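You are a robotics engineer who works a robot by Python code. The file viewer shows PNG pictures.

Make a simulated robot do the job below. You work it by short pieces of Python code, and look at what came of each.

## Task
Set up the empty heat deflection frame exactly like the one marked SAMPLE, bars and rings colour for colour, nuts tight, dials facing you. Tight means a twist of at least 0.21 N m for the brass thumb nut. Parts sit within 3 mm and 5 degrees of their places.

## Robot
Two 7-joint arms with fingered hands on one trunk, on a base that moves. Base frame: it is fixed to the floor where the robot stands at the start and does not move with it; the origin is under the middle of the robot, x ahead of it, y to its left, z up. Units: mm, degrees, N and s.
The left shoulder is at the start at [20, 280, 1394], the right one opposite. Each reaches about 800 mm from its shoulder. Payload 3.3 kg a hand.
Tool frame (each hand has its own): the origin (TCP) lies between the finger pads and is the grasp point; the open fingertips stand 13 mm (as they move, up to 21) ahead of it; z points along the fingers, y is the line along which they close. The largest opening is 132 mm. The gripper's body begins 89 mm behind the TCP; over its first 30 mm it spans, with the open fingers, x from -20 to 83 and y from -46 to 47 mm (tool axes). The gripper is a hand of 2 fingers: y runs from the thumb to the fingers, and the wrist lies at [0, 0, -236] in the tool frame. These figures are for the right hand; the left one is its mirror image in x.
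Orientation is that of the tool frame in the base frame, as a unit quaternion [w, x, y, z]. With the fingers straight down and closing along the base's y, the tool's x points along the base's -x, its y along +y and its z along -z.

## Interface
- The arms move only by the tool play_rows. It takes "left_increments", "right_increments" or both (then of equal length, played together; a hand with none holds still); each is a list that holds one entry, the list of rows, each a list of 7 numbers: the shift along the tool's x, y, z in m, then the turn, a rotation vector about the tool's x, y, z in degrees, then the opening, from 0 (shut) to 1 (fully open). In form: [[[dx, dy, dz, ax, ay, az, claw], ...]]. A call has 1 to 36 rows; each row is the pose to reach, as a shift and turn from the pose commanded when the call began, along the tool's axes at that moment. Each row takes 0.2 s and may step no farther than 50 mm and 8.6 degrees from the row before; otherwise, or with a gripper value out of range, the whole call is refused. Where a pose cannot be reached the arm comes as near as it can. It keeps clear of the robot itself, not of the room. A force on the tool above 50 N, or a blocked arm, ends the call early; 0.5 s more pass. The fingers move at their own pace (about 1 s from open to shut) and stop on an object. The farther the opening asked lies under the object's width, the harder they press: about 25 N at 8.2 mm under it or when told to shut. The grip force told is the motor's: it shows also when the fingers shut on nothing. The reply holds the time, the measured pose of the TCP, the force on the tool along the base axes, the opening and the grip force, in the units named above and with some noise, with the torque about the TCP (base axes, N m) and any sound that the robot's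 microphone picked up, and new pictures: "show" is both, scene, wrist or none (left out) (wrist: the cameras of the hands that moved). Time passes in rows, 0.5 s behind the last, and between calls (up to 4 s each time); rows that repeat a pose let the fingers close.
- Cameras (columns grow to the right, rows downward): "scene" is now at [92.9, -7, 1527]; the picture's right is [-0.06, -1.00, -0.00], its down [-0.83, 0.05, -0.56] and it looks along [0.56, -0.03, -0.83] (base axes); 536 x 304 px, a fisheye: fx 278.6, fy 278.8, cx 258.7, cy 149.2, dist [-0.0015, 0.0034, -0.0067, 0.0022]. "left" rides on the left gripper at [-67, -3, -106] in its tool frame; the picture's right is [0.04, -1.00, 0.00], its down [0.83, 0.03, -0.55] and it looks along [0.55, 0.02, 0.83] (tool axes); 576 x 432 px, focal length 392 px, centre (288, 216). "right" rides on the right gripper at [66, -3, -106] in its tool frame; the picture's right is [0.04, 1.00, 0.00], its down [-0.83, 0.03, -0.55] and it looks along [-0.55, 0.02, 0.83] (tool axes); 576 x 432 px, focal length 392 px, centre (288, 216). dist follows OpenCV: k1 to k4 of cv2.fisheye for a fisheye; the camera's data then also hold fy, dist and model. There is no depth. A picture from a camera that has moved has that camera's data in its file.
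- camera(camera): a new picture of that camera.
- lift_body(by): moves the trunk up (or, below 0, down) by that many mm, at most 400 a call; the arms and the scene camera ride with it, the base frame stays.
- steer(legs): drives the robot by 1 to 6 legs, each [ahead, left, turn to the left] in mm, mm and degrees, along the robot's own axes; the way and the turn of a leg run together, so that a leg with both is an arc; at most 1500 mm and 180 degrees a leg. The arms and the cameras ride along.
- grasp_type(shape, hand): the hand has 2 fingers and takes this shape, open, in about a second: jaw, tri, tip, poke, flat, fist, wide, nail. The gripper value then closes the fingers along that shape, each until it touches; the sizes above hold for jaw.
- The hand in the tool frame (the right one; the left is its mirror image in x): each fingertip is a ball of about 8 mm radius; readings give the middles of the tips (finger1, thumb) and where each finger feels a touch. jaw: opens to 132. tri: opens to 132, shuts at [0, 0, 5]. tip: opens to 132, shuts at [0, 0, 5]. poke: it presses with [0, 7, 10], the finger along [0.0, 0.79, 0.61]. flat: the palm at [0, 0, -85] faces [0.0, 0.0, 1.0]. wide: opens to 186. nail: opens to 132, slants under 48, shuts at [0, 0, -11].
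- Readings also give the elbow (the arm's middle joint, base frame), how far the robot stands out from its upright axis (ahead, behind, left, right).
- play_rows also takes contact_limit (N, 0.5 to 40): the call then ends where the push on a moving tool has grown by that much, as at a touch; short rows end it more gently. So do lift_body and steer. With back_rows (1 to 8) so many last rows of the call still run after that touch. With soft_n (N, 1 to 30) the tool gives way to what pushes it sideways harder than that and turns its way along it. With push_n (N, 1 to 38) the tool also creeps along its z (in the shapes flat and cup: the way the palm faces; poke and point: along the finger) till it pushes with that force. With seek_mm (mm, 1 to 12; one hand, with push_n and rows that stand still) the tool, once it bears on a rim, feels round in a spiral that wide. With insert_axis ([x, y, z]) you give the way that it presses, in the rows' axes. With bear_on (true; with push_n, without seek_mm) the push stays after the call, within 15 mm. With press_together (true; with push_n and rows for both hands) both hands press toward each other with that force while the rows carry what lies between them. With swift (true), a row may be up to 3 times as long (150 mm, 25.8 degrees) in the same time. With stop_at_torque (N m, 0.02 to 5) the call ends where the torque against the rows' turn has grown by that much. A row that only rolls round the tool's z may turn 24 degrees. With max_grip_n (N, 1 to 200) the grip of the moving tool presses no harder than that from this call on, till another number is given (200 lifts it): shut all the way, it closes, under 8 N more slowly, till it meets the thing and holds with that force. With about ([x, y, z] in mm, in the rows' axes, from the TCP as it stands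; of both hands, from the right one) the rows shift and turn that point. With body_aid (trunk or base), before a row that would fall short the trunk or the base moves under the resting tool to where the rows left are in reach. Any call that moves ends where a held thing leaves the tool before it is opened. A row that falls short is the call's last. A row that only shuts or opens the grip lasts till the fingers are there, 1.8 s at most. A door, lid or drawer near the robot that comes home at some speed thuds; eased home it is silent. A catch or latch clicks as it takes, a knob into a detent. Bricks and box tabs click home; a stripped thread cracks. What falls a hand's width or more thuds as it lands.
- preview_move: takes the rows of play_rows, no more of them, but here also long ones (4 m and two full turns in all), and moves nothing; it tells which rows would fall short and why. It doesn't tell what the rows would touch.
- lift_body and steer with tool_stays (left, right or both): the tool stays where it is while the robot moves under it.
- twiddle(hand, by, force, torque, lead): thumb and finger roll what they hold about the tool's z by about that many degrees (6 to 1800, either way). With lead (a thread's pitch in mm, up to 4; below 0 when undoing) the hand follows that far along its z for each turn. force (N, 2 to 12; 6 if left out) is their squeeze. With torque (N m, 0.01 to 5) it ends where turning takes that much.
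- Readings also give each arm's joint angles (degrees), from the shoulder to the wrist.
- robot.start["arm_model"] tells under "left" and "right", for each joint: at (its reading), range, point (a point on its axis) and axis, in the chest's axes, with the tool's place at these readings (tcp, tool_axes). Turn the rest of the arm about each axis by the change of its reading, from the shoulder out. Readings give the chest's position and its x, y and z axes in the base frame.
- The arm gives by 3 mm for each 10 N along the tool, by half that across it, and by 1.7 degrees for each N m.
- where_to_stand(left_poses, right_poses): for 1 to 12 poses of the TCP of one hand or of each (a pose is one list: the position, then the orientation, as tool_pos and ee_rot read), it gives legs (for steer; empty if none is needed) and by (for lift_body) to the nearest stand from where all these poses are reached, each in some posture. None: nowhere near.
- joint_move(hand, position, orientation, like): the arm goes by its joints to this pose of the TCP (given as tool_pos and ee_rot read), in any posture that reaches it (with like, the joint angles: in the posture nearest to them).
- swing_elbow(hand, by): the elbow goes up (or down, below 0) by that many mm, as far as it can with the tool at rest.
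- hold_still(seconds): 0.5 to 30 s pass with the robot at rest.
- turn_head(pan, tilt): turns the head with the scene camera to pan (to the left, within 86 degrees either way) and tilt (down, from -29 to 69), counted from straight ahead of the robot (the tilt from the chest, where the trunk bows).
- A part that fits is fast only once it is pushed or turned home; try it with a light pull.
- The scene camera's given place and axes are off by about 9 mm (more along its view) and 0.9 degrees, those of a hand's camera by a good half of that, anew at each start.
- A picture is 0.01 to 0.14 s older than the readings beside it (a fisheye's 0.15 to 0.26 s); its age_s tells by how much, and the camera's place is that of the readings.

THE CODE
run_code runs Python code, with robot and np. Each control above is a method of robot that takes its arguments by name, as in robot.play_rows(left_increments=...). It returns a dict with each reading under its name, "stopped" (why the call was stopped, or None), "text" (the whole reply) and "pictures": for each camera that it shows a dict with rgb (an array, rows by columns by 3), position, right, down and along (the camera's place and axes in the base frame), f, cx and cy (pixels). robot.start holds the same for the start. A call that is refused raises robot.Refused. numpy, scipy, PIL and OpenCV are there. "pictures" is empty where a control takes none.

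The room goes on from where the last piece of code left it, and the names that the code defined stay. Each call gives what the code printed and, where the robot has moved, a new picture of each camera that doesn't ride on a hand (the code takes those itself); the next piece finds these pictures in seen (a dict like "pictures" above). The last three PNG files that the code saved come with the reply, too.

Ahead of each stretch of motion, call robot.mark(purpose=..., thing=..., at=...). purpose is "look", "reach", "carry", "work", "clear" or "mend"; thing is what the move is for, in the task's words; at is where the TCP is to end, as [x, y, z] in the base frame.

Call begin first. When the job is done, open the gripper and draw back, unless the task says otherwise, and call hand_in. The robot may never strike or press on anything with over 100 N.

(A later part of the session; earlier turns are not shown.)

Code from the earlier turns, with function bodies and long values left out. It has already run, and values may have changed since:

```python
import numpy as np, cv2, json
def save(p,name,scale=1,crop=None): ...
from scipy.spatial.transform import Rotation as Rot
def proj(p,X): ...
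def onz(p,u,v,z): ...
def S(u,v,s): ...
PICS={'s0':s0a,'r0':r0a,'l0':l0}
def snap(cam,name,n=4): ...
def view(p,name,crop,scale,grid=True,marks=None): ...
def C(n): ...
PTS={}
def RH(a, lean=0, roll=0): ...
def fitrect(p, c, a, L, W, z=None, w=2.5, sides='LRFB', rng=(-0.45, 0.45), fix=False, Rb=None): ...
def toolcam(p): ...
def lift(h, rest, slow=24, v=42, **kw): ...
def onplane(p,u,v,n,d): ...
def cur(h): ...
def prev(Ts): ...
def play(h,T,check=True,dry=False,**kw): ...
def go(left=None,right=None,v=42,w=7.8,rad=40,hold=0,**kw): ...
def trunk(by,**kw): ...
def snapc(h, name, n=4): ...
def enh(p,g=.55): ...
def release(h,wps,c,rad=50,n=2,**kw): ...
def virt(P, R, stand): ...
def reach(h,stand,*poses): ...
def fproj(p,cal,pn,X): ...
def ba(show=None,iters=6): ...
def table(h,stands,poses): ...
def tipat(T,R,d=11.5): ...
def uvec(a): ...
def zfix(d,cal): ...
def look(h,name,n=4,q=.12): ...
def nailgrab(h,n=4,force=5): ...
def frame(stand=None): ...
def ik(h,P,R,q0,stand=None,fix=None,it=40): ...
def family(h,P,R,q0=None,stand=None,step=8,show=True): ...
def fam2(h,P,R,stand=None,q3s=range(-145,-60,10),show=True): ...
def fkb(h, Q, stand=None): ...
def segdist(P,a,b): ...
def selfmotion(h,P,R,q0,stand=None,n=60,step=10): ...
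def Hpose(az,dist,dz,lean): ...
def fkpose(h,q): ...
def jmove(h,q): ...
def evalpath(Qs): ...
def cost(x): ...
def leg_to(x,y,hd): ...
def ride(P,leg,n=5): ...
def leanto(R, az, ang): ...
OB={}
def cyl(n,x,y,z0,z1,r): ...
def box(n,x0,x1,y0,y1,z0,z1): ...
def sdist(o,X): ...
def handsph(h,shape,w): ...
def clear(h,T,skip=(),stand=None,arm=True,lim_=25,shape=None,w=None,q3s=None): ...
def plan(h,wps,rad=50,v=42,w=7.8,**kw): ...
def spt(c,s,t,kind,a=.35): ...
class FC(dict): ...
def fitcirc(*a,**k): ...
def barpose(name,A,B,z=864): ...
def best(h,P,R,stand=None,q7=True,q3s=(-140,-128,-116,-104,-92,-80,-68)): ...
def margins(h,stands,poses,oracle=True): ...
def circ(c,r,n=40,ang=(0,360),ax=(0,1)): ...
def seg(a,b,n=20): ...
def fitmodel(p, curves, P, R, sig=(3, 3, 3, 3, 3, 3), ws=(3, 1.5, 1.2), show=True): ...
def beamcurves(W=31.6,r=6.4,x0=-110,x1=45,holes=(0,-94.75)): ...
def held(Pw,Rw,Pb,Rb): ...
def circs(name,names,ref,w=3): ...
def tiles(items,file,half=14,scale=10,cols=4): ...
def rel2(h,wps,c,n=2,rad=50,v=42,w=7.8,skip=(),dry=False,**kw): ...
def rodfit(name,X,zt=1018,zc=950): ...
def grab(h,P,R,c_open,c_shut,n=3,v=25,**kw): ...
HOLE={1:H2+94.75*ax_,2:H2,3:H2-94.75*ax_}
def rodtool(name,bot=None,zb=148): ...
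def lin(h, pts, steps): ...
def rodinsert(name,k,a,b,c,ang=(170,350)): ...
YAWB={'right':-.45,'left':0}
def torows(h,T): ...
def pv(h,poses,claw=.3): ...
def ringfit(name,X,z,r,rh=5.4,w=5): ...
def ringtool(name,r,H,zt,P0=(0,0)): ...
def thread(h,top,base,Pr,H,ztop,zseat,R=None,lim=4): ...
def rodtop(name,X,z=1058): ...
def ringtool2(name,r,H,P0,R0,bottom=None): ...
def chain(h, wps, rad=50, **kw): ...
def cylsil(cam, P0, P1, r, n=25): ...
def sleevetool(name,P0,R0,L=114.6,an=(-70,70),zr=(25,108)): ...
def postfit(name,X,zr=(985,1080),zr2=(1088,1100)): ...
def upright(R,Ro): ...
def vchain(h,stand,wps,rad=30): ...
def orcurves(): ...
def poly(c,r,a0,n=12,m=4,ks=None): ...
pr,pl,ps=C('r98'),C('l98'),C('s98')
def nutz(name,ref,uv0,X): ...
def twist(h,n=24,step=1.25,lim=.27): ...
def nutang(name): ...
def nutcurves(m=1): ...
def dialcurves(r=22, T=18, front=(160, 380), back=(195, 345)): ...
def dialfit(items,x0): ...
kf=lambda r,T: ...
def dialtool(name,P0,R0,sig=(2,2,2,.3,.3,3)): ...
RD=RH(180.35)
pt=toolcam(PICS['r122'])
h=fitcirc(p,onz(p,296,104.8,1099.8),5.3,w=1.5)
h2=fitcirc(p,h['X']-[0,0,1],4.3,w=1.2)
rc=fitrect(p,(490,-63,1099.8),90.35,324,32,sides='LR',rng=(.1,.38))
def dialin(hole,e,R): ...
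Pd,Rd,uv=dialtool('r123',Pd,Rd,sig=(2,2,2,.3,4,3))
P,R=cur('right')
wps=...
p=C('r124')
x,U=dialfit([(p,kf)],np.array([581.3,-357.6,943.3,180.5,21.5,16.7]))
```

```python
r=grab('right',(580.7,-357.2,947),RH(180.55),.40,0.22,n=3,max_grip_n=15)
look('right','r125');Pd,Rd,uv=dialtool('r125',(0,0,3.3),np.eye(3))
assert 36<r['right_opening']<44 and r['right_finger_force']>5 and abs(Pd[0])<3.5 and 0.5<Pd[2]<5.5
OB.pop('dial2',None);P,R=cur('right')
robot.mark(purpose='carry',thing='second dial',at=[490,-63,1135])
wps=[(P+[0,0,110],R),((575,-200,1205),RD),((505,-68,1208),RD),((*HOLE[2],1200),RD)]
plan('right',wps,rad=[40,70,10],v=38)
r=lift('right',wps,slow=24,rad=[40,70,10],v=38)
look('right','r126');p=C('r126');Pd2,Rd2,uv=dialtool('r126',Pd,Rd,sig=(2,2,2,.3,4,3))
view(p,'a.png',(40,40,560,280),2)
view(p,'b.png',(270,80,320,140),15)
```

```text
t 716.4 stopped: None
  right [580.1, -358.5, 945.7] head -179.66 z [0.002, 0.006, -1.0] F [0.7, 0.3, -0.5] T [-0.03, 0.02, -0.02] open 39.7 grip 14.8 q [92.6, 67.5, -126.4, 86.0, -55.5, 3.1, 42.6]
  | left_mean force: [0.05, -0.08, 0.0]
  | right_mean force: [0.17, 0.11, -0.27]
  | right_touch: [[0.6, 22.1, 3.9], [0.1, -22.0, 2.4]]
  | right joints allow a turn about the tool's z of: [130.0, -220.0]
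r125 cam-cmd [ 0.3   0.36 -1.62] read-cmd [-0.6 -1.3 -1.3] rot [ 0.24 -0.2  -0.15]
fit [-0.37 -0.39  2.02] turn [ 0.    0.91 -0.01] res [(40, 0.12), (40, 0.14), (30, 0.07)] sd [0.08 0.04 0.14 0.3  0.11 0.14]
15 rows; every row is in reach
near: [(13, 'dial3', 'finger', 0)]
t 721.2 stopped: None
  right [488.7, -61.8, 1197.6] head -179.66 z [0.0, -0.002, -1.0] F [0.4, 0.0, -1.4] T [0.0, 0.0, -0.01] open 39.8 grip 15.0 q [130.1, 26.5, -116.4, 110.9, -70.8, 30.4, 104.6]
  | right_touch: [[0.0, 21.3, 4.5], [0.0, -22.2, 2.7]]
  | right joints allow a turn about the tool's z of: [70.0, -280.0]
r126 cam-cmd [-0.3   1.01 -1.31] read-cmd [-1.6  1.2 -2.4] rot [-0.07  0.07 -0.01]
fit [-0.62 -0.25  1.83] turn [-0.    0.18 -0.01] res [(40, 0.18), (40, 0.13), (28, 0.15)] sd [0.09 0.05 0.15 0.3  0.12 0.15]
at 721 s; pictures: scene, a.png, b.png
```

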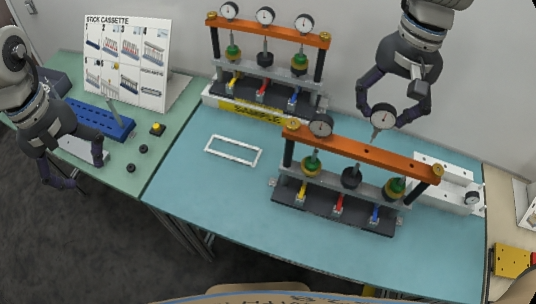

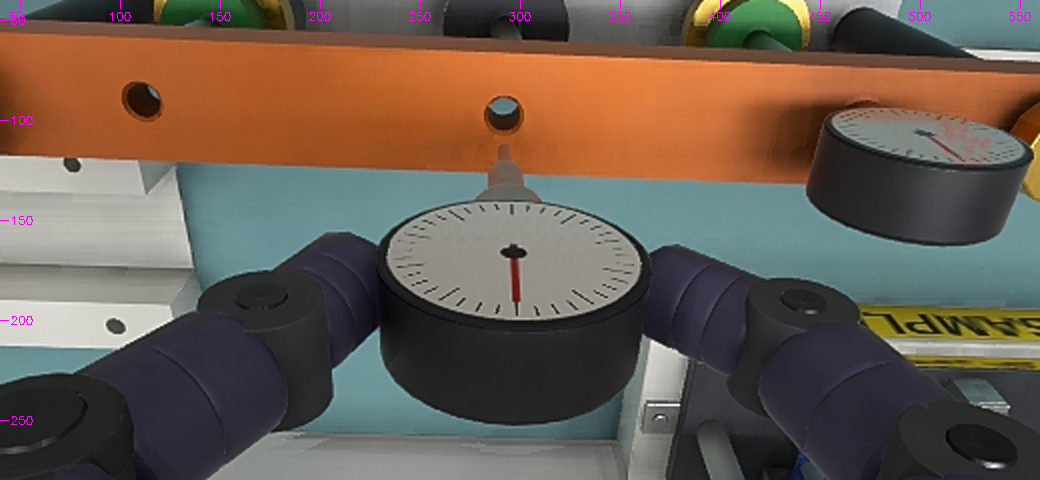

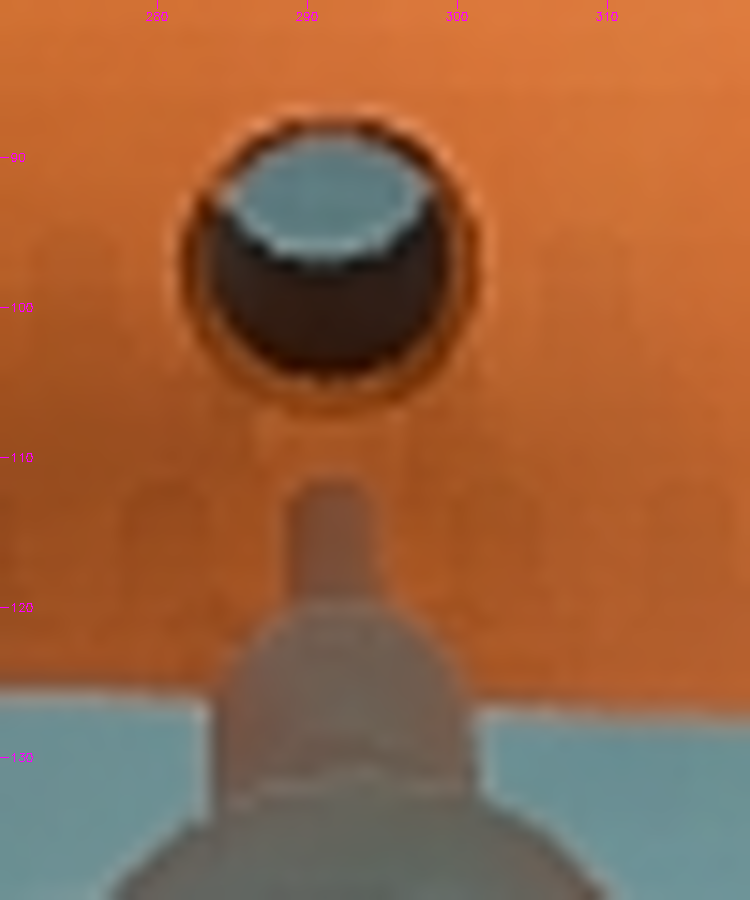

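```python
def dialaim(name,Pd,uvs,uvh,rng):
    p=C(name);pt=toolcam(PICS[name]);z=55.3+Pd[2]-2.7
    e=onz(pt,*uvs,z)-[4,0,0];h=fitcirc(p,onz(p,*uvh,1099.8),5.3,w=1.5);h2=fitcirc(p,h['X']-[0,0,1],4.3,w=1.2)
    rc=fitrect(p,(490,-63,1099.8),90.35,324,32,sides='LR',rng=rng)[0];hx=rc[0]-(h['X'][1]-rc[1])*np.tan(np.radians(rc[2]-90))
    print('stem',e,'hole',h['X'],h2['X'],'centre line',hx,'beam heading',rc[2]);return e,np.array([(hx*2+h2['X'][0])/3,h['X'][1]]),rc[2]
e,hole,bh=dialaim('r126',Pd2,(292.3,119.4),(291.6,97.3),(-.25,.15))
P,R=cur('right');print(np.degrees(np.arctan2((R@Rd2)[1,0],(R@Rd2)[0,0])))
r=dialin(hole+[-.3,0],e,R)
look('right','r127');p=C('r127')
Pd,Rd,uv=dialtool('r127',Pd2,Rd2,sig=(2,2,2,.3,4,3));P,R=cur('right');print(P+R@Pd,np.degrees(Rot.from_matrix(RH(180.35).T@R@Rd).as_rotvec()))
view(p,'a.png',(160,60,440,290),3.5)
```

```text
stem [ 0.44 -0.64 54.43] hole [ 489.68  -62.89 1099.8 ] [ 489.58  -62.92 1098.8 ] centre line 489.6216406578691 beam heading 90.25443242462259
-179.63795009233098
TCP [489.81 -62.19]
t 722.7 stopped: None
  right [487.9, -62.7, 1161.7] head -179.66 z [0.0, -0.002, -1.0] F [0.5, 0.1, -0.5] T [0.0, -0.02, 0.03] open 39.8 grip 15.1 q [125.6, 26.4, -118.8, 112.8, -67.1, 24.5, 106.7]
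  | right_touch: [[0.4, 21.7, 3.4], [-0.4, -22.1, 3.1]]
  | right joints allow a turn about the tool's z of: [70.0, -280.0]
t 725.7 stopped: stopped in row 12 (right hand): the force on the tool changed by as much as was asked; the commanded pose now lies on the row's line, as far along as the tool got
  right [489.5, -62.4, 1134.6] head -179.66 z [0.0, -0.002, -1.0] F [-1.4, -0.6, 1.5] T [0.0, -0.03, 0.01] open 39.8 grip 15.3 q [121.8, 26.4, -119.7, 113.1, -65.7, 20.2, 107.0]
  | right_touch: [[-0.3, 21.9, 4.2], [-0.1, -21.7, 2.5]]
  | right joints allow a turn about the tool's z of: [60.0, -280.0]
  | stopped in row 12 (right hand): the force on the tool changed by as much as was asked; the commanded pose now lies on the row's line, as far along as the tool got
r127 cam-read [ 0.41 -1.4   0.32]
fit [-0.56 -0.27  1.52] turn [0.   1.74 0.04] res [(40, 0.11), (40, 0.12), (30, 0.2)] sd [0.09 0.04 0.14 0.3  0.12 0.15]
[ 490.37  -63.72 1133.33] [0.12 2.94 0.07]
at 726 s; pictures: scene, a.png
```

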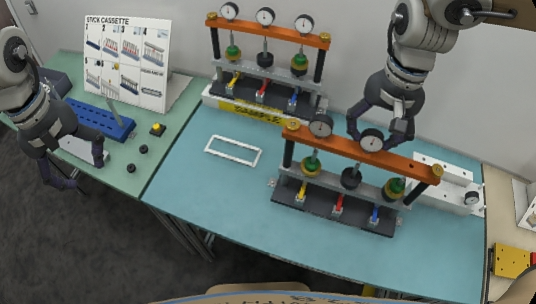

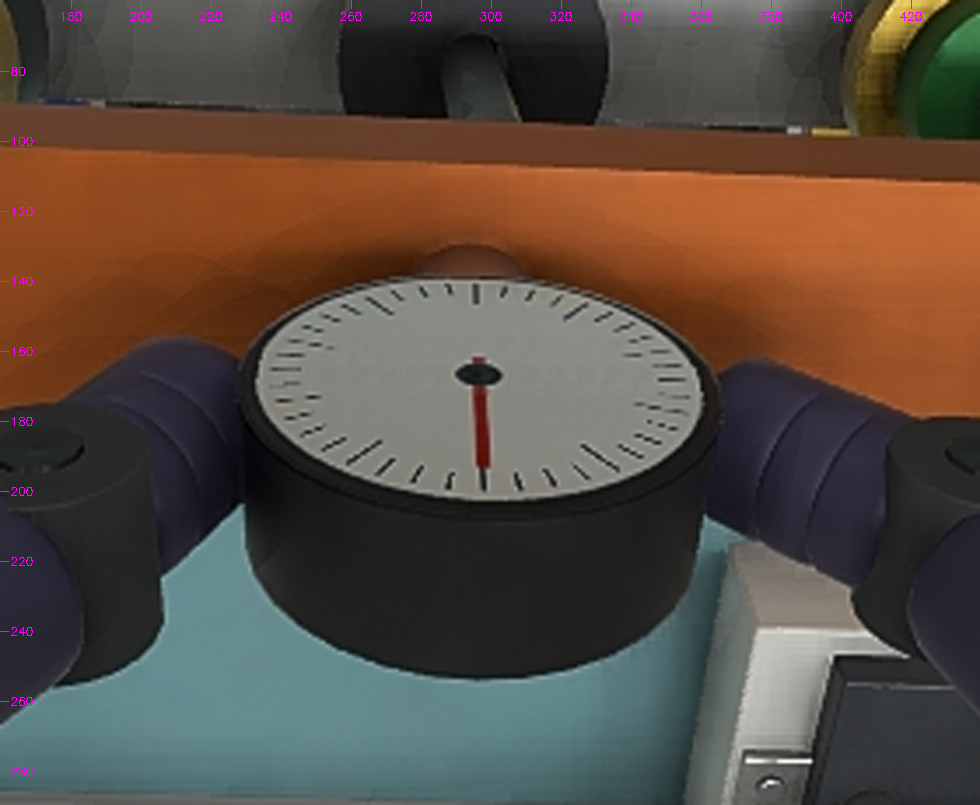

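```python
box('dialB',481,499,-85,-41,1100,1156)
robot.mark(purpose='reach',thing='third dial',at=[581,-432,947])
P,R=cur('right')
wps=[(P+[0,0,52],R,.4),((570,-200,1180),RH(180.5),.42),((580,-415,1060),RH(180.5),.44),((580,-432.2,1020),RH(180.5),.44),((580,-432.2,990),RH(180.5),.44)]
rel2('right',wps,.4,n=2,rad=[20,70,30,12],skip=('dialB',))
look('right','r128');p=C('r128')
x,U=dialfit([(p,kf)],np.array([581.5,-432.2,943.5,180.5,21.5,16.7]))
view(p,'a.png',(210,60,380,200),5.5,marks=U[0])
```

```text
15 rows; every row is in reach
near: [(18, 'dial3', 'finger', 14), (23, 'dialA', 'finger', 0)]
t 731.0 stopped: None
  right [580.0, -430.5, 990.7] head -179.20 z [0.002, -0.002, -1.0] F [-1.1, 0.0, 0.0] T [0.0, 0.01, 0.04] open 57.3 grip 0.1 q [105.2, 76.9, -129.8, 81.8, -65.5, 6.6, 28.0]
  | right joints allow a turn about the tool's z of: [140.0, -200.0]
r128 cam-cmd [1.71 1.09 1.79] read-cmd [0.  1.7 0.7] rot [-0.13 -0.1   0.37]
[ 581.05 -433.    943.67  180.54   21.48   16.69] 0.13379372614947252 [0.26 0.05 0.59 0.15 0.1  0.08]
at 731 s; pictures: scene, a.png
```

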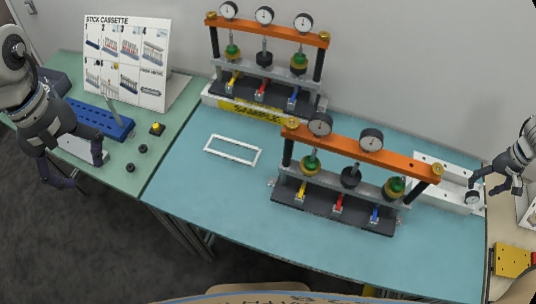

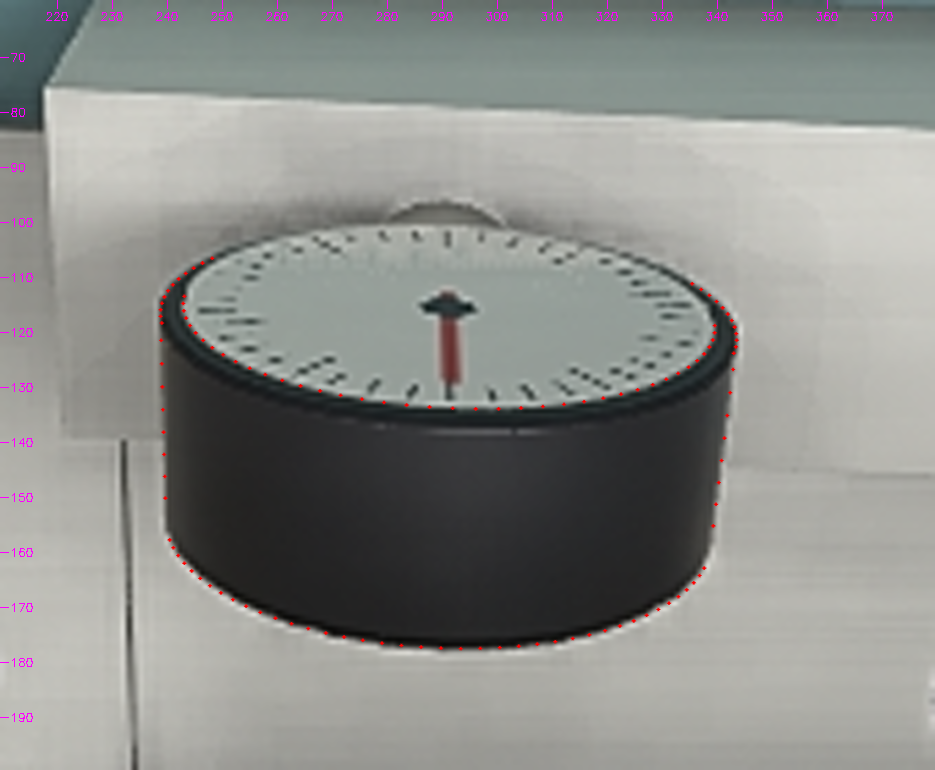

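```python
r=grab('right',(581.1,-433.0,947),RH(180.55),.40,0.22,n=3,max_grip_n=15)
look('right','r129');Pd,Rd,uv=dialtool('r129',(0,0,3.3),np.eye(3))
assert 36<r['right_opening']<44 and r['right_finger_force']>5 and abs(Pd[0])<3.5 and 0.5<Pd[2]<5.5
OB.pop('dial3',None);P,R=cur('right')
robot.mark(purpose='carry',thing='third dial',at=[491,-158,1135])
wps=[(P+[0,0,95],R),((580,-240,1200),RD),((508,-160,1208),RD),((*HOLE[3],1200),RD)]
plan('right',wps,rad=[35,60,10],v=38)
r=lift('right',wps,slow=24,rad=[35,60,10],v=38)
look('right','r130');p=C('r130');Pd2,Rd2,uv=dialtool('r130',Pd,Rd,sig=(2,2,2,.3,4,3))
view(p,'a.png',(100,40,576,280),2)
view(p,'b.png',(270,80,320,140),15)
```

```text
t 733.4 stopped: None
  right [580.7, -431.7, 948.4] head -179.77 z [-0.004, -0.002, -1.0] F [-0.2, -1.1, -0.7] T [-0.01, -0.01, -0.01] open 39.4 grip 15.4 q [90.5, 74.0, -123.6, 76.7, -57.4, 7.2, 28.2]
  | left_mean force: [-0.26, -0.15, -0.07]
  | right_mean force: [0.05, 0.08, 0.16]
  | right_touch: [[0.0, 22.2, 6.1], [0.0, -21.9, 5.0]]
  | right joints allow a turn about the tool's z of: [150.0, -200.0]
r129 cam-cmd [0.6  1.36 2.04] read-cmd [-0.4  1.3  1.4] rot [-0.12  0.1  -0.24]
fit [ 0.25 -0.08  5.4 ] turn [ 0.   -0.07 -0.08] res [(40, 0.15), (40, 0.11), (28, 0.14)] sd [0.09 0.05 0.15 0.3  0.11 0.14]
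15 rows; every row is in reach
near: []
t 738.0 stopped: None
  right [490.1, -158.6, 1199.2] head -179.77 z [-0.0, 0.002, -1.0] F [0.2, 0.0, -0.1] T [0.0, -0.03, 0.02] open 39.4 grip 15.2 q [137.6, 43.8, -122.2, 123.4, -74.5, 28.7, 97.4]
  | right_touch: [[0.1, 21.2, 5.6], [0.3, -20.9, 4.8]]
  | right joints allow a turn about the tool's z of: [70.0, -270.0]
r130 cam-cmd [ 0.37 -0.75  0.37] read-cmd [-0.78 -0.85 -0.8 ] rot [ 0.13 -0.1  -0.12]
fit [ 0.   -0.02  5.68] turn [ 0.    0.15 -0.01] res [(40, 0.11), (40, 0.12), (29, 0.17)] sd [0.09 0.05 0.16 0.3  0.12 0.15]
at 738 s; pictures: scene, a.png, b.png
```

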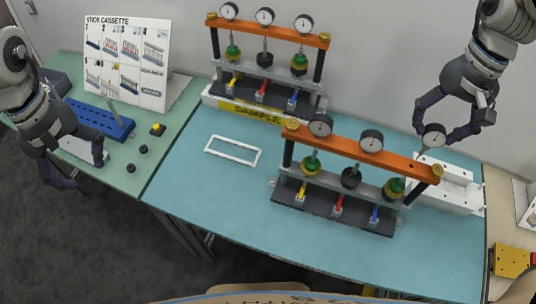

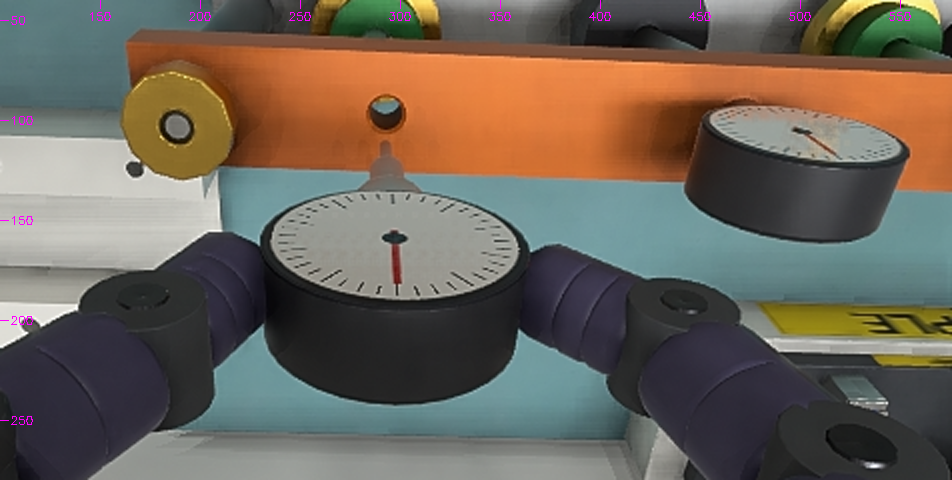

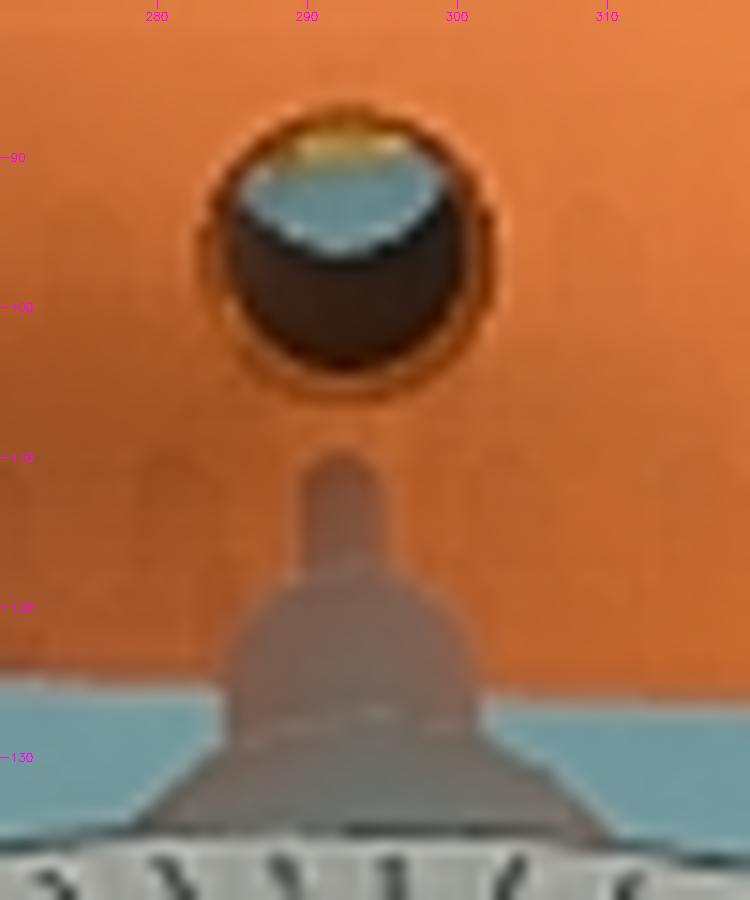

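```python
e,hole,bh=dialaim('r130',Pd2,(293,116.8),(292.7,96.6),(-.4,-.08))
P,R=cur('right');print(np.degrees(np.arctan2((R@Rd2)[1,0],(R@Rd2)[0,0])))
A=hole+[-.6,0]-(R@e)[:2];print(A)
go(right=[((*A,1189),R),((*A,1166),R)],v=14,rad=5)
r=play('right',lin('right',[((*A,1153),None),((*A,1143),None),((*A,1132),None)],[2.5,5,1.6]),contact_limit=4)
look('right','r131');p=C('r131')
Pd,Rd,uv=dialtool('r131',Pd2,Rd2,sig=(2,2,2,.3,4,3));P,R=cur('right');print(P+R@Pd,np.degrees(Rot.from_matrix(RH(180.35).T@R@Rd).as_rotvec()))
view(p,'a.png',(160,60,440,290),3.5)
```

```text
stem [ 0.25 -0.26 58.28] hole [ 490.67 -157.47 1099.8 ] [ 490.73 -157.49 1098.8 ] centre line 490.65242585273455 beam heading 90.20541524896349
-179.6877620089216
[ 490.23 -157.33]
t 739.5 stopped: None
  right [489.8, -158.4, 1166.9] head -179.77 z [-0.002, 0.002, -1.0] F [0.3, 0.3, -0.6] T [0.02, 0.04, 0.01] open 39.4 grip 15.0 q [132.3, 44.6, -123.1, 125.0, -72.0, 22.5, 98.8]
  | right_touch: [[-0.6, 22.5, 4.9], [-0.7, -21.5, 5.4]]
  | right joints allow a turn about the tool's z of: [70.0, -270.0]
t 742.6 stopped: stopped in row 13 (right hand): the force on the tool changed by as much as was asked; the commanded pose now lies on the row's line, as far along as the tool got
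  right [489.8, -158.2, 1139.5] head -179.77 z [-0.0, 0.002, -1.0] F [-0.5, 0.4, 1.4] T [-0.05, -0.03, -0.01] open 39.6 grip 14.7 q [127.9, 44.7, -124.0, 125.4, -70.2, 17.5, 99.3]
  | right_touch: [[-0.3, 22.1, 5.9], [0.3, -21.0, 4.8]]
  | right joints allow a turn about the tool's z of: [70.0, -270.0]
  | stopped in row 13 (right hand): the force on the tool changed by as much as was asked; the commanded pose now lies on the row's line, as far along as the tool got
r131 cam-read [ 0.32  0.38 -1.18]
fit [0.15 0.01 5.44] turn [0.   0.64 0.08] res [(40, 0.09), (40, 0.09), (29, 0.12)] sd [0.08 0.04 0.15 0.3  0.12 0.14]
[ 489.89 -157.89 1133.18] [-0.12  0.71  0.13]
at 743 s; pictures: scene, a.png
```

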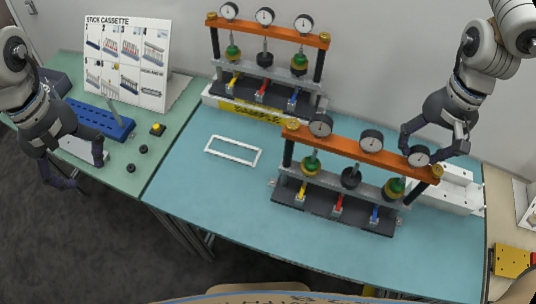

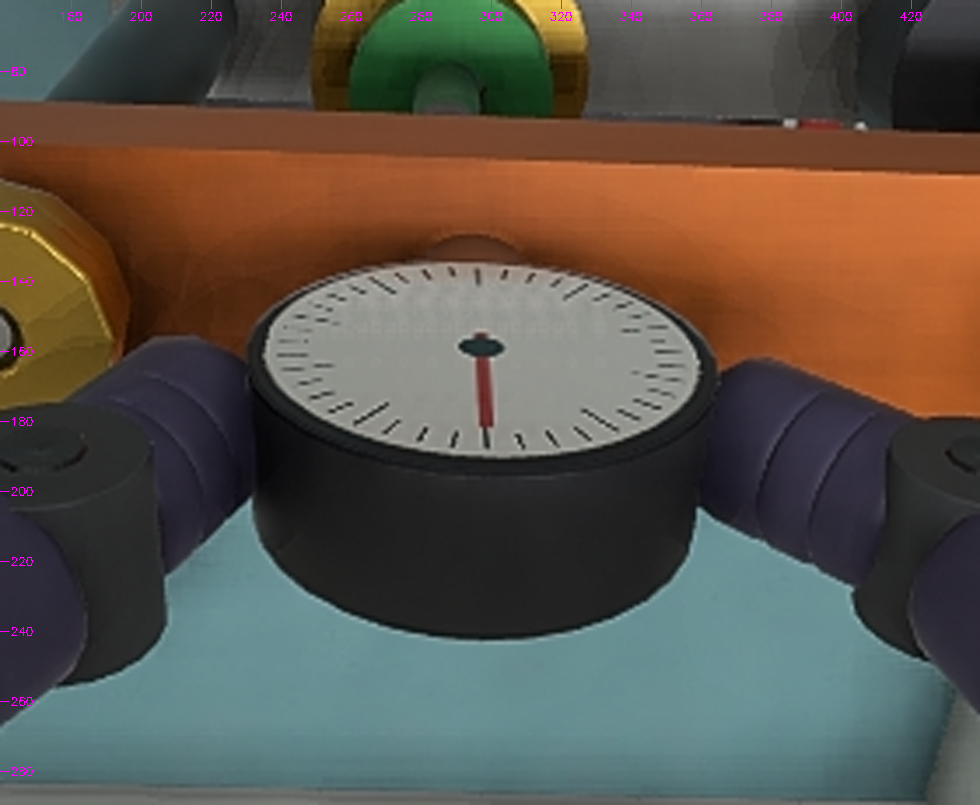

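```python
box('dialC',481,499,-180,-136,1100,1156)
robot.mark(purpose='clear',thing='third dial',at=[465,-345,1200])
P,R=cur('right')
rel2('right',[(P+[0,0,45],R,.42),((478,-160,1215),R,.46)],.4,n=2,rad=15,skip=('dialC',))
look('right','r132');p=C('r132');snap('scene','s132')
U=[]
for k in(2,3):
    x,u=dialfit([(p,kf)],np.array([*HOLE[k],1133.3,180.35,21.5,16.7]));U+=u
view(p,'a.png',(140,20,560,240),2.5,marks=np.vstack(U))
p6=C('r126');x,u=dialfit([(p6,kf)],np.array([*HOLE[1]+[0,1],1133.3,180.35,21.5,16.7]))
view(p6,'b.png',(430,70,570,180),6,marks=u[0])
```

```text
5 rows; every row is in reach
near: [(18, 'nutR', 'finger', 0), (21, 'dialB', 'finger', 0), (22, 'postR', 'finger', 0)]
t 745.0 stopped: None
  right [477.8, -159.3, 1215.8] head -179.77 z [0.002, 0.004, -1.0] F [-0.4, 0.6, -0.4] T [-0.02, 0.0, -0.01] open 60.1 grip 0.1 q [141.0, 44.2, -121.1, 125.9, -75.1, 31.7, 99.5]
  | right joints allow a turn about the tool's z of: [70.0, -270.0]
r132 cam-cmd [-0.15  1.45  0.38] read-cmd [-0.2  0.7  0.8] rot [ 0.13 -0.12  0.01]
[ 489.12  -63.59 1135.32  180.38   21.52   16.76] 0.15207832721047715 [0.38 0.53 0.9  0.18 0.11 0.1 ]
[ 490.15 -157.24 1134.66  180.59   21.46   16.76] 0.1470932970505883 [0.45 0.08 1.04 0.21 0.14 0.1 ]
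[ 487.64   30.63 1136.04  180.56   21.61   16.77] 0.1939887725351028 [0.29 0.48 0.77 0.15 0.1  0.09]
at 745 s; pictures: scene, a.png, b.png
```

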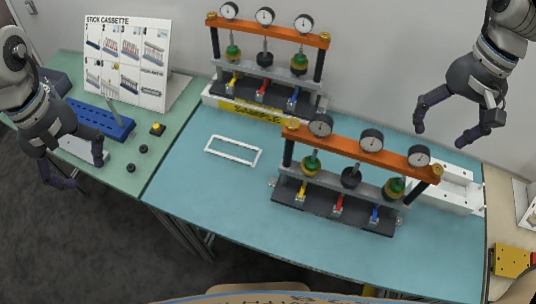

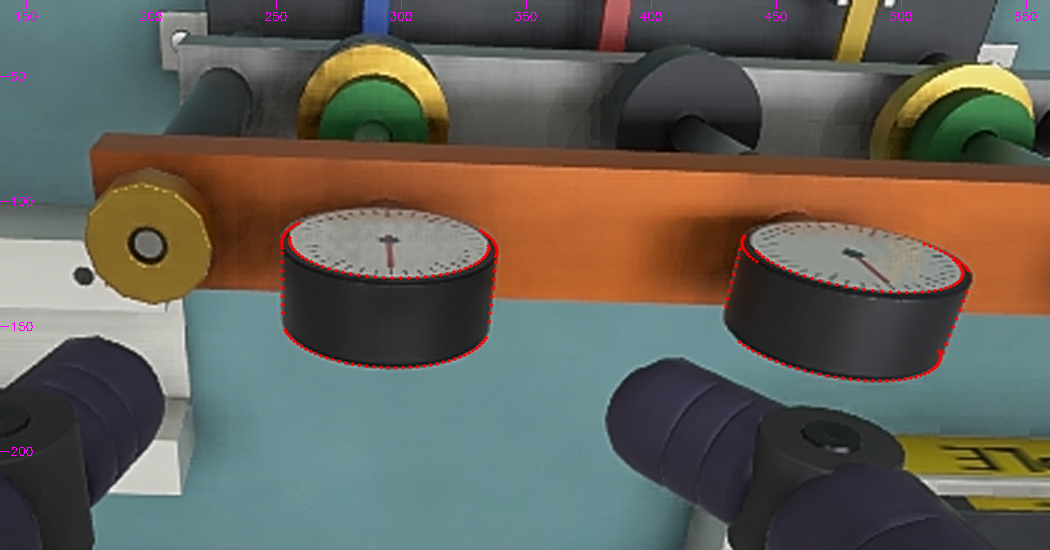

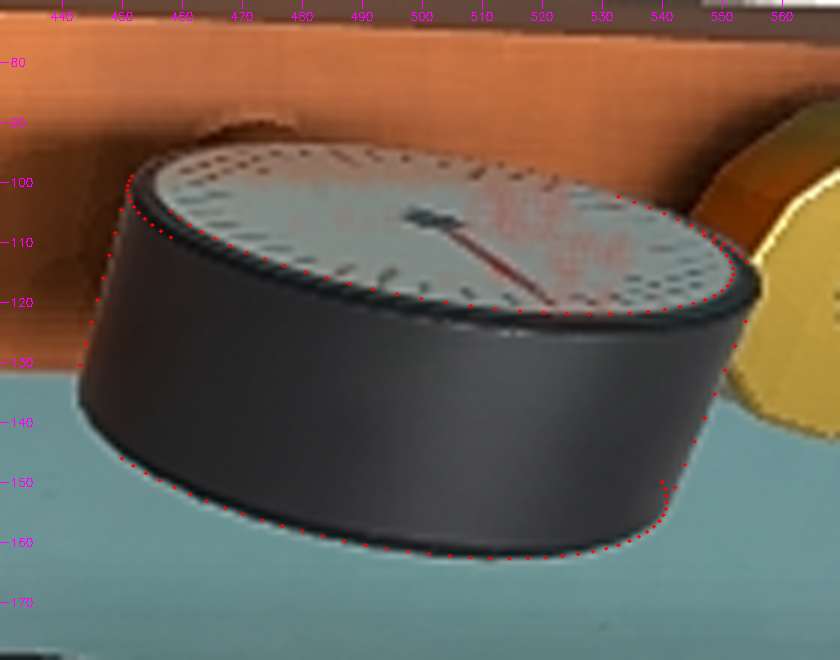

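```python
robot.mark(purpose='clear',thing='heat deflection frame',at=[435,-350,1160])
T=plan('right',[((450,-300,1210),RH(215),.6),((435,-350,1160),RH(245),.7)],rad=40)
play('right',T)
look('right','r133');snap('scene','s133',8)
ps=C('s133');view(ps,'a.png',(195,0,460,240),4)
save(PICS['r133'],'b.png',1.7)
save(PICS['s0'],'c.png',2)
```

```text
11 rows; right hand would fall short: row 6, 7, 8, 9, 10, 11 (row 6: joint 1, 3, 5 at its end (1 is at the shoulder); short by 17.0 mm and 5.0 degrees; another posture of the arm reaches the last pose; with body_aid the robot looks for a place from which the rows are in reach)
near: []
right hand would fall short: row 6, 7, 8, 9, 10, 11 (row 6: joint 1, 3, 5 at its end (1 is at the shoulder); short by 17.0 mm and 5.0 degrees; another posture of the arm reaches the last pose; with body_aid the robot looks for a place from which the rows are in reach)
right fingertips at the last pose, as now bent (base frame): [[401.0, -335.0, 1155.0], [469.0, -367.0, 1156.0]]
Traceback (most recent call last):
  File "code224", line 4, in <module>
    play('right',T)
    ~~~~^^^^^^^^^^^
  File "code30", line 20, in play
    def play(h,T,check=True,dry=False,**kw): return playall({h:T},check,dry,**kw)
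                                                    ~~~~~~~^^^^^^^^^^^^^^^^^^^^^^
  File "code30", line 25, in playall
    if not ok: print(t); raise RuntimeError('not in reach; nothing moved')
                         ^^^^^^^^^^^^^^^^^^^^^^^^^^^^^^^^^^^^^^^^^^^^^^^^^
RuntimeError: not in reach; nothing moved
at 745 s; pictures: scene
```

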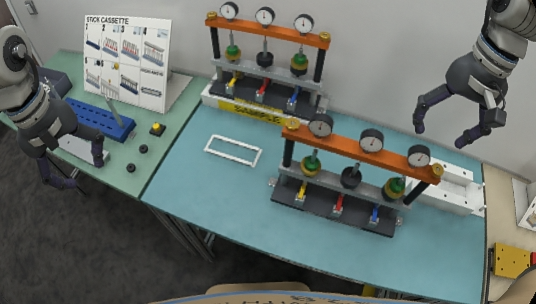

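```python
for wps in([((510,-280,1205),RH(210),.6),((500,-350,1110),RH(245),.7)],[((520,-270,1210),RH(210),.6),((520,-345,1150),RH(245),.7)],[((400,-70,1240),RH(180),.7)]):
    T=plan('right',wps,rad=40)
```

```text
11 rows; right hand would fall short: row 7, 8, 9, 10, 11 (row 7: joint 3, 5 at its end (1 is at the shoulder); short by 7.0 mm and 2.0 degrees; another posture of the arm reaches the last pose; with body_aid the robot looks for a place from which the rows are in reach)
near: []
11 rows; right hand would fall short: row 8, 9, 10, 11 (row 8: joint 3, 5 at its end (1 is at the shoulder); short by 11.0 mm and 4.0 degrees; another posture of the arm reaches the last pose; with body_aid the robot looks for a place from which the rows are in reach)
near: []
6 rows; every row is in reach
near: []
at 745 s; pictures: scene
```

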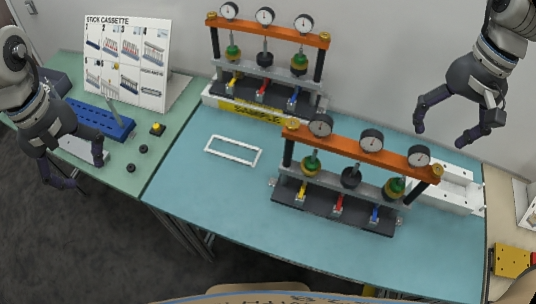

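```python
snap('scene','s133',8);ps=C('s133');view(ps,'a.png',(195,0,460,240),4)
robot.mark(purpose='clear',thing='heat deflection frame',at=[378,-62,1215])
T=plan('right',[((378,-62,1215),RH(180),.9)],rad=40,v=30)
play('right',T)
look('right','r134');save(PICS['r134'],'b.png',1.8)
```

```text
7 rows; every row is in reach
near: []
t 747.4 stopped: None
  right [378.2, -63.5, 1215.3] head -179.77 z [-0.0, 0.002, -1.0] F [0.1, 0.0, -0.1] T [0.0, -0.01, 0.01] open 117.9 grip 0.1 q [136.7, 24.9, -105.2, 134.2, -63.2, 33.4, 135.0]
  | right joints allow a turn about the tool's z of: [30.0, -300.0]
r134 cam-cmd [0.4  0.49 1.48] read-cmd [ 0.2 -1.5  0.3] rot [ 0.1  -0.04  0.32]
at 747 s; pictures: scene, a.png, b.png
```

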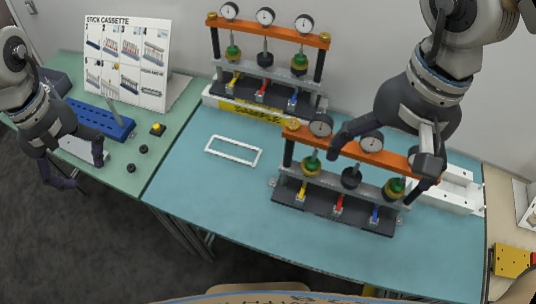

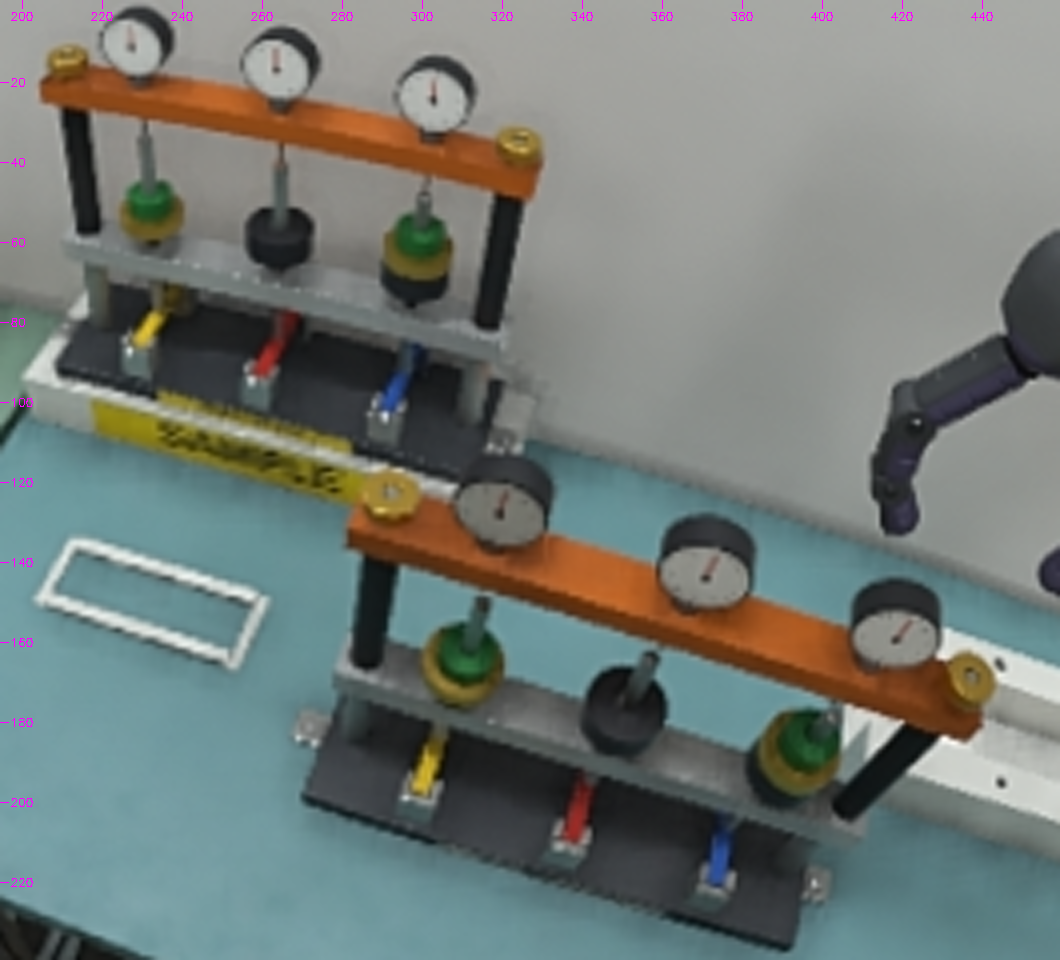

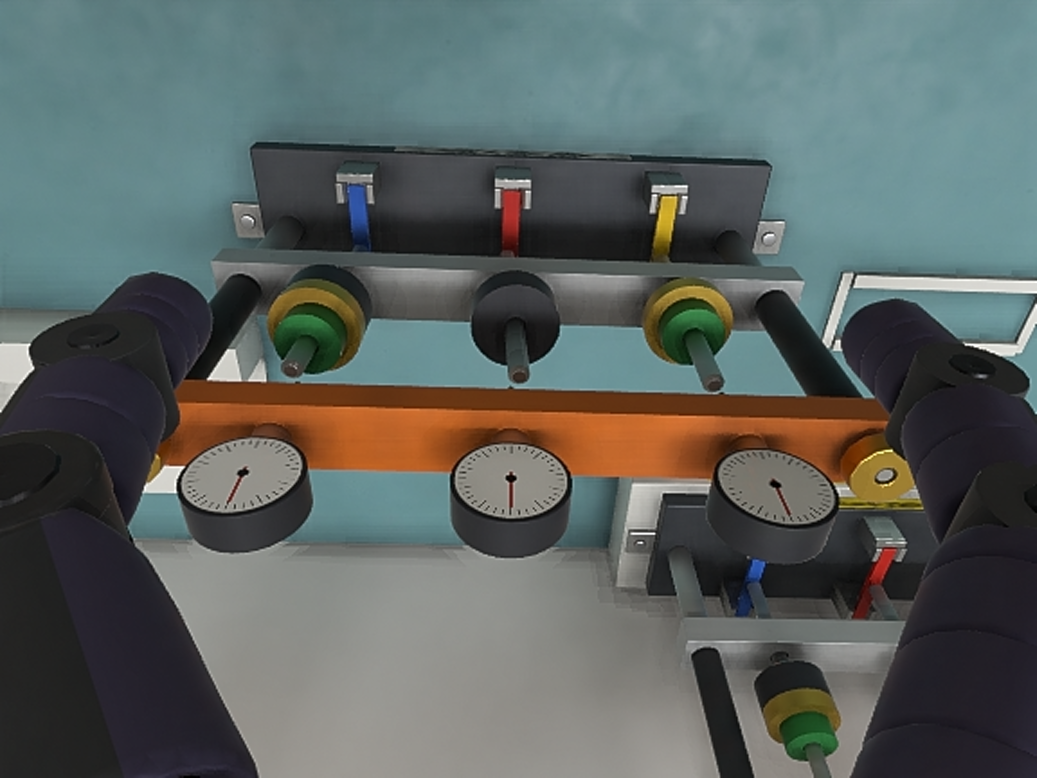

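```python
def rings_off(name,guess=None):
    p=C(name);out={}
    rs=fitrect(p,(490,-63,969.7),90.3,324,31.6,sides='LRFB',w=3,rng=(-.47,.47));ro=fitrect(p,(490,-63,1099.7),90.3,324,32,sides='LR',w=3,rng=(-.4,.4));print(name,'silver',rs,'orange',ro)
    return p
p=rings_off('r134')
G={'g1':((694,336),1012.8,16),'y1':((687,322),999,22.9),'b2':((515,325),1008.2,22.9),'g3':((310,339),1032.6,16),'y3':((317,328),1018.8,22.9),'t1':((714,383),1058,2.5),'t2':((520,375),1058,2.5),'t3':((292,369),1058,2.5)}
F={};E=[]
for k,(uv,z,r_) in G.items():
    o=fitcirc(p,onz(p,*S(*uv,1.8),z),r_,w=2.5 if r_>5 else 1.5,fixr=True);F[k]=o;E.append(proj(p,circ(o['X'],r_,24 if r_>5 else 8)[0]));print(k,o['X'],'off',o['X'][:2]-HOLE[int(k[1])],round(o['rms'],2))
N=[(*HOLE[k],z) for k in(1,2,3) for z in(1058,)]
view(p,'a.png',(110,125,450,235),3.2,marks=np.vstack(E))
view(p,'b.png',(240,60,440,225),5.5,marks=proj(p,N+[(*HOLE[k],1062) for k in(1,2,3)]+[PTS[k] for k in('F1el','F1er','F1wl','F1wr','F2wl','F2wr')]))
```

```text
r134 silver (array([490.41, -62.99,  90.22, 323.88,  31.89]), 0.2, {'L': 35, 'R': 21, 'F': 6, 'B': 7}) orange (array([491.27, -62.99,  90.36, 324.  ,  32.19]), 0.12, {'L': 39, 'R': 22})
g1 [ 487.56   30.39 1012.8 ] off [-2.16 -1.36] 0.36
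y1 [488.34  30.66 999.  ] off [-1.39 -1.09] 0.21
b2 [ 487.4   -60.27 1008.2 ] off [-2.9   2.73] 0.31
g3 [ 487.77 -159.61 1032.6 ] off [-3.11 -1.86] 0.16
y3 [ 487.7  -159.54 1018.8 ] off [-3.18 -1.79] 0.22
t1 [ 487.41   29.87 1058.  ] off [-2.31 -1.88] 0.57
t2 [ 485.88  -59.04 1058.  ] off [-4.42  3.96] 0.27
t3 [ 487.21 -161.64 1058.  ] off [-3.67 -3.89] 0.46
at 747 s; pictures: a.png, b.png
```

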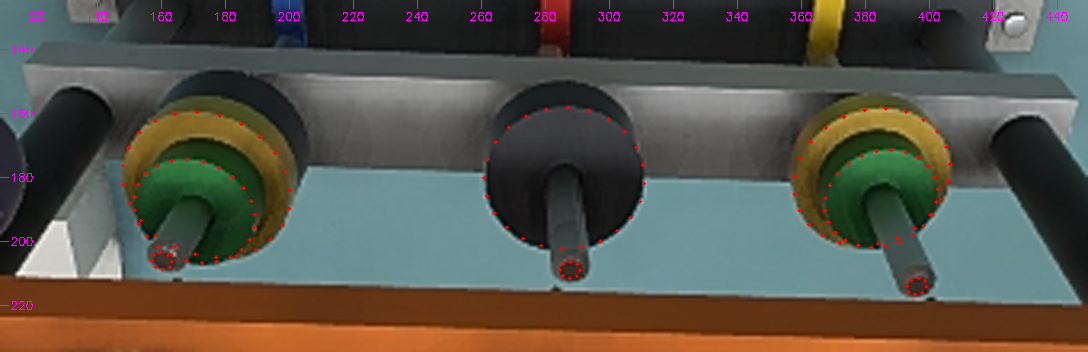

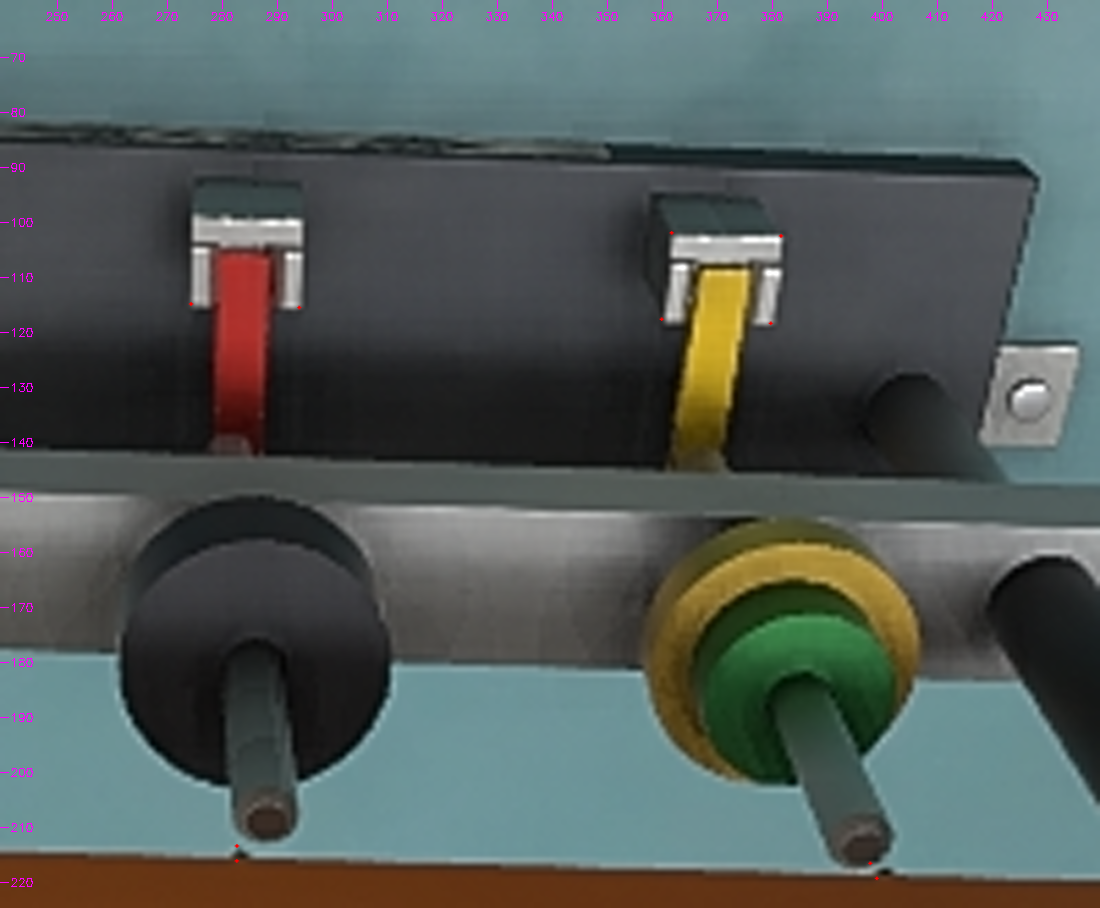

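```python
items=[]
for n in('r77','r80','r83','l95','r98','l98','l100','r101','r111','r126','r132','r134'):
    p=C(n)
    for k in(1,2,3):
        uv=proj(p,(*HOLE[k],1058));d=(np.array([*HOLE[k],1058])-p['position'])@p['along']
        if d>0 and 12<uv[0]<564 and 12<uv[1]<420: items.append((n,k,uv))
print([(n,k) for n,k,_ in items])
sel=[('r77',2),('r80',2),('r80',1),('l95',1),('r98',2),('r98',1),('l98',2),('l98',3),('r134',1),('r134',2),('r134',3)]
it=[]
for n,k in sel:
    p=C(n);it.append((p,proj(p,(*HOLE[k],1058)),np.vstack([proj(p,circ((*HOLE[k],1058),2.5,8)[0]),proj(p,(*HOLE[k],1058))])))
tiles(it,'a.png',half=22,scale=6)
```

```text
[('r77', 2), ('r80', 2), ('r80', 3), ('l95', 1), ('r98', 1), ('r98', 2), ('l98', 1), ('l98', 2), ('l100', 1), ('l100', 2), ('r101', 1), ('r101', 2), ('r101', 3), ('r111', 1), ('r111', 2), ('r111', 3), ('r126', 1), ('r126', 2), ('r126', 3), ('r132', 2), ('r132', 3), ('r134', 1), ('r134', 2), ('r134', 3)]
Traceback (most recent call last):
  File "code228", line 13, in <module>
    tiles(it,'a.png',half=22,scale=6)
    ~~~~~^^^^^^^^^^^^^^^^^^^^^^^^^^^^
  File "code117", line 9, in tiles
    view(p,'/tmp/t.png',crop,scale,marks=mk);im=np.array(Image.open('/tmp/t.png'));o=np.zeros((2*half*scale+4,2*half*scale+4,3),np.uint8);o[:im.shape[0],:im.shape[1]]=im;ims.append(o)
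    ~~~~^^^^^^^^^^^^^^^^^^^^^^^^^^^^^^^^^^^^
  File "code7", line 4, in view
    im=cv2.resize(im,None,fx=scale,fy=scale,interpolation=cv2.INTER_CUBIC).copy()
       ~~~~~~~~~~^^^^^^^^^^^^^^^^^^^^^^^^^^^^^^^^^^^^^^^^^^^^^^^^^^^^^^^^^
cv2.error: OpenCV(4.12.0) /io/opencv/modules/imgproc/src/resize.cpp:4208: error: (-215:Assertion failed) !ssize.empty() in function 'resize'
at 747 s; pictures: t.png
```

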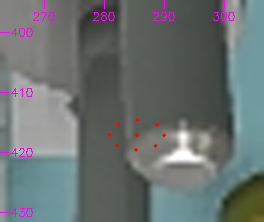

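```python
sel=[('r76',2),('r77',2),('r80',2),('r98',2),('l98',2),('r134',2),('l90',1),('l94',1),('l95',1),('r98',1),('r134',1),('r134',3)]
it=[]
for n,k in sel:
    p=C(n);it.append((p,proj(p,(*HOLE[k],1058)),np.vstack([proj(p,circ((*HOLE[k],1058),2.5,8)[0]),proj(p,(*HOLE[k],1058))])))
tiles(it,'a.png',half=22,scale=6)
print([ (n,np.round(C(n)['position'])) for n,k in sel])
```

```text
[('r76', array([ 565.,  -57., 1230.])), ('r77', array([ 510.,  -54., 1129.])), ('r80', array([ 497., -275., 1176.])), ('r98', array([ 527., -128., 1250.])), ('l98', array([ 496.,  256., 1270.])), ('r134', array([ 314.,  -68., 1326.])), ('l90', array([ 523.,   70., 1213.])), ('l94', array([ 525.,   74., 1215.])), ('l95', array([ 530.,   81., 1118.])), ('r98', array([ 527., -128., 1250.])), ('r134', array([ 314.,  -68., 1326.])), ('r134', array([ 314.,  -68., 1326.]))]
at 747 s; pictures: t.png, a.png
```

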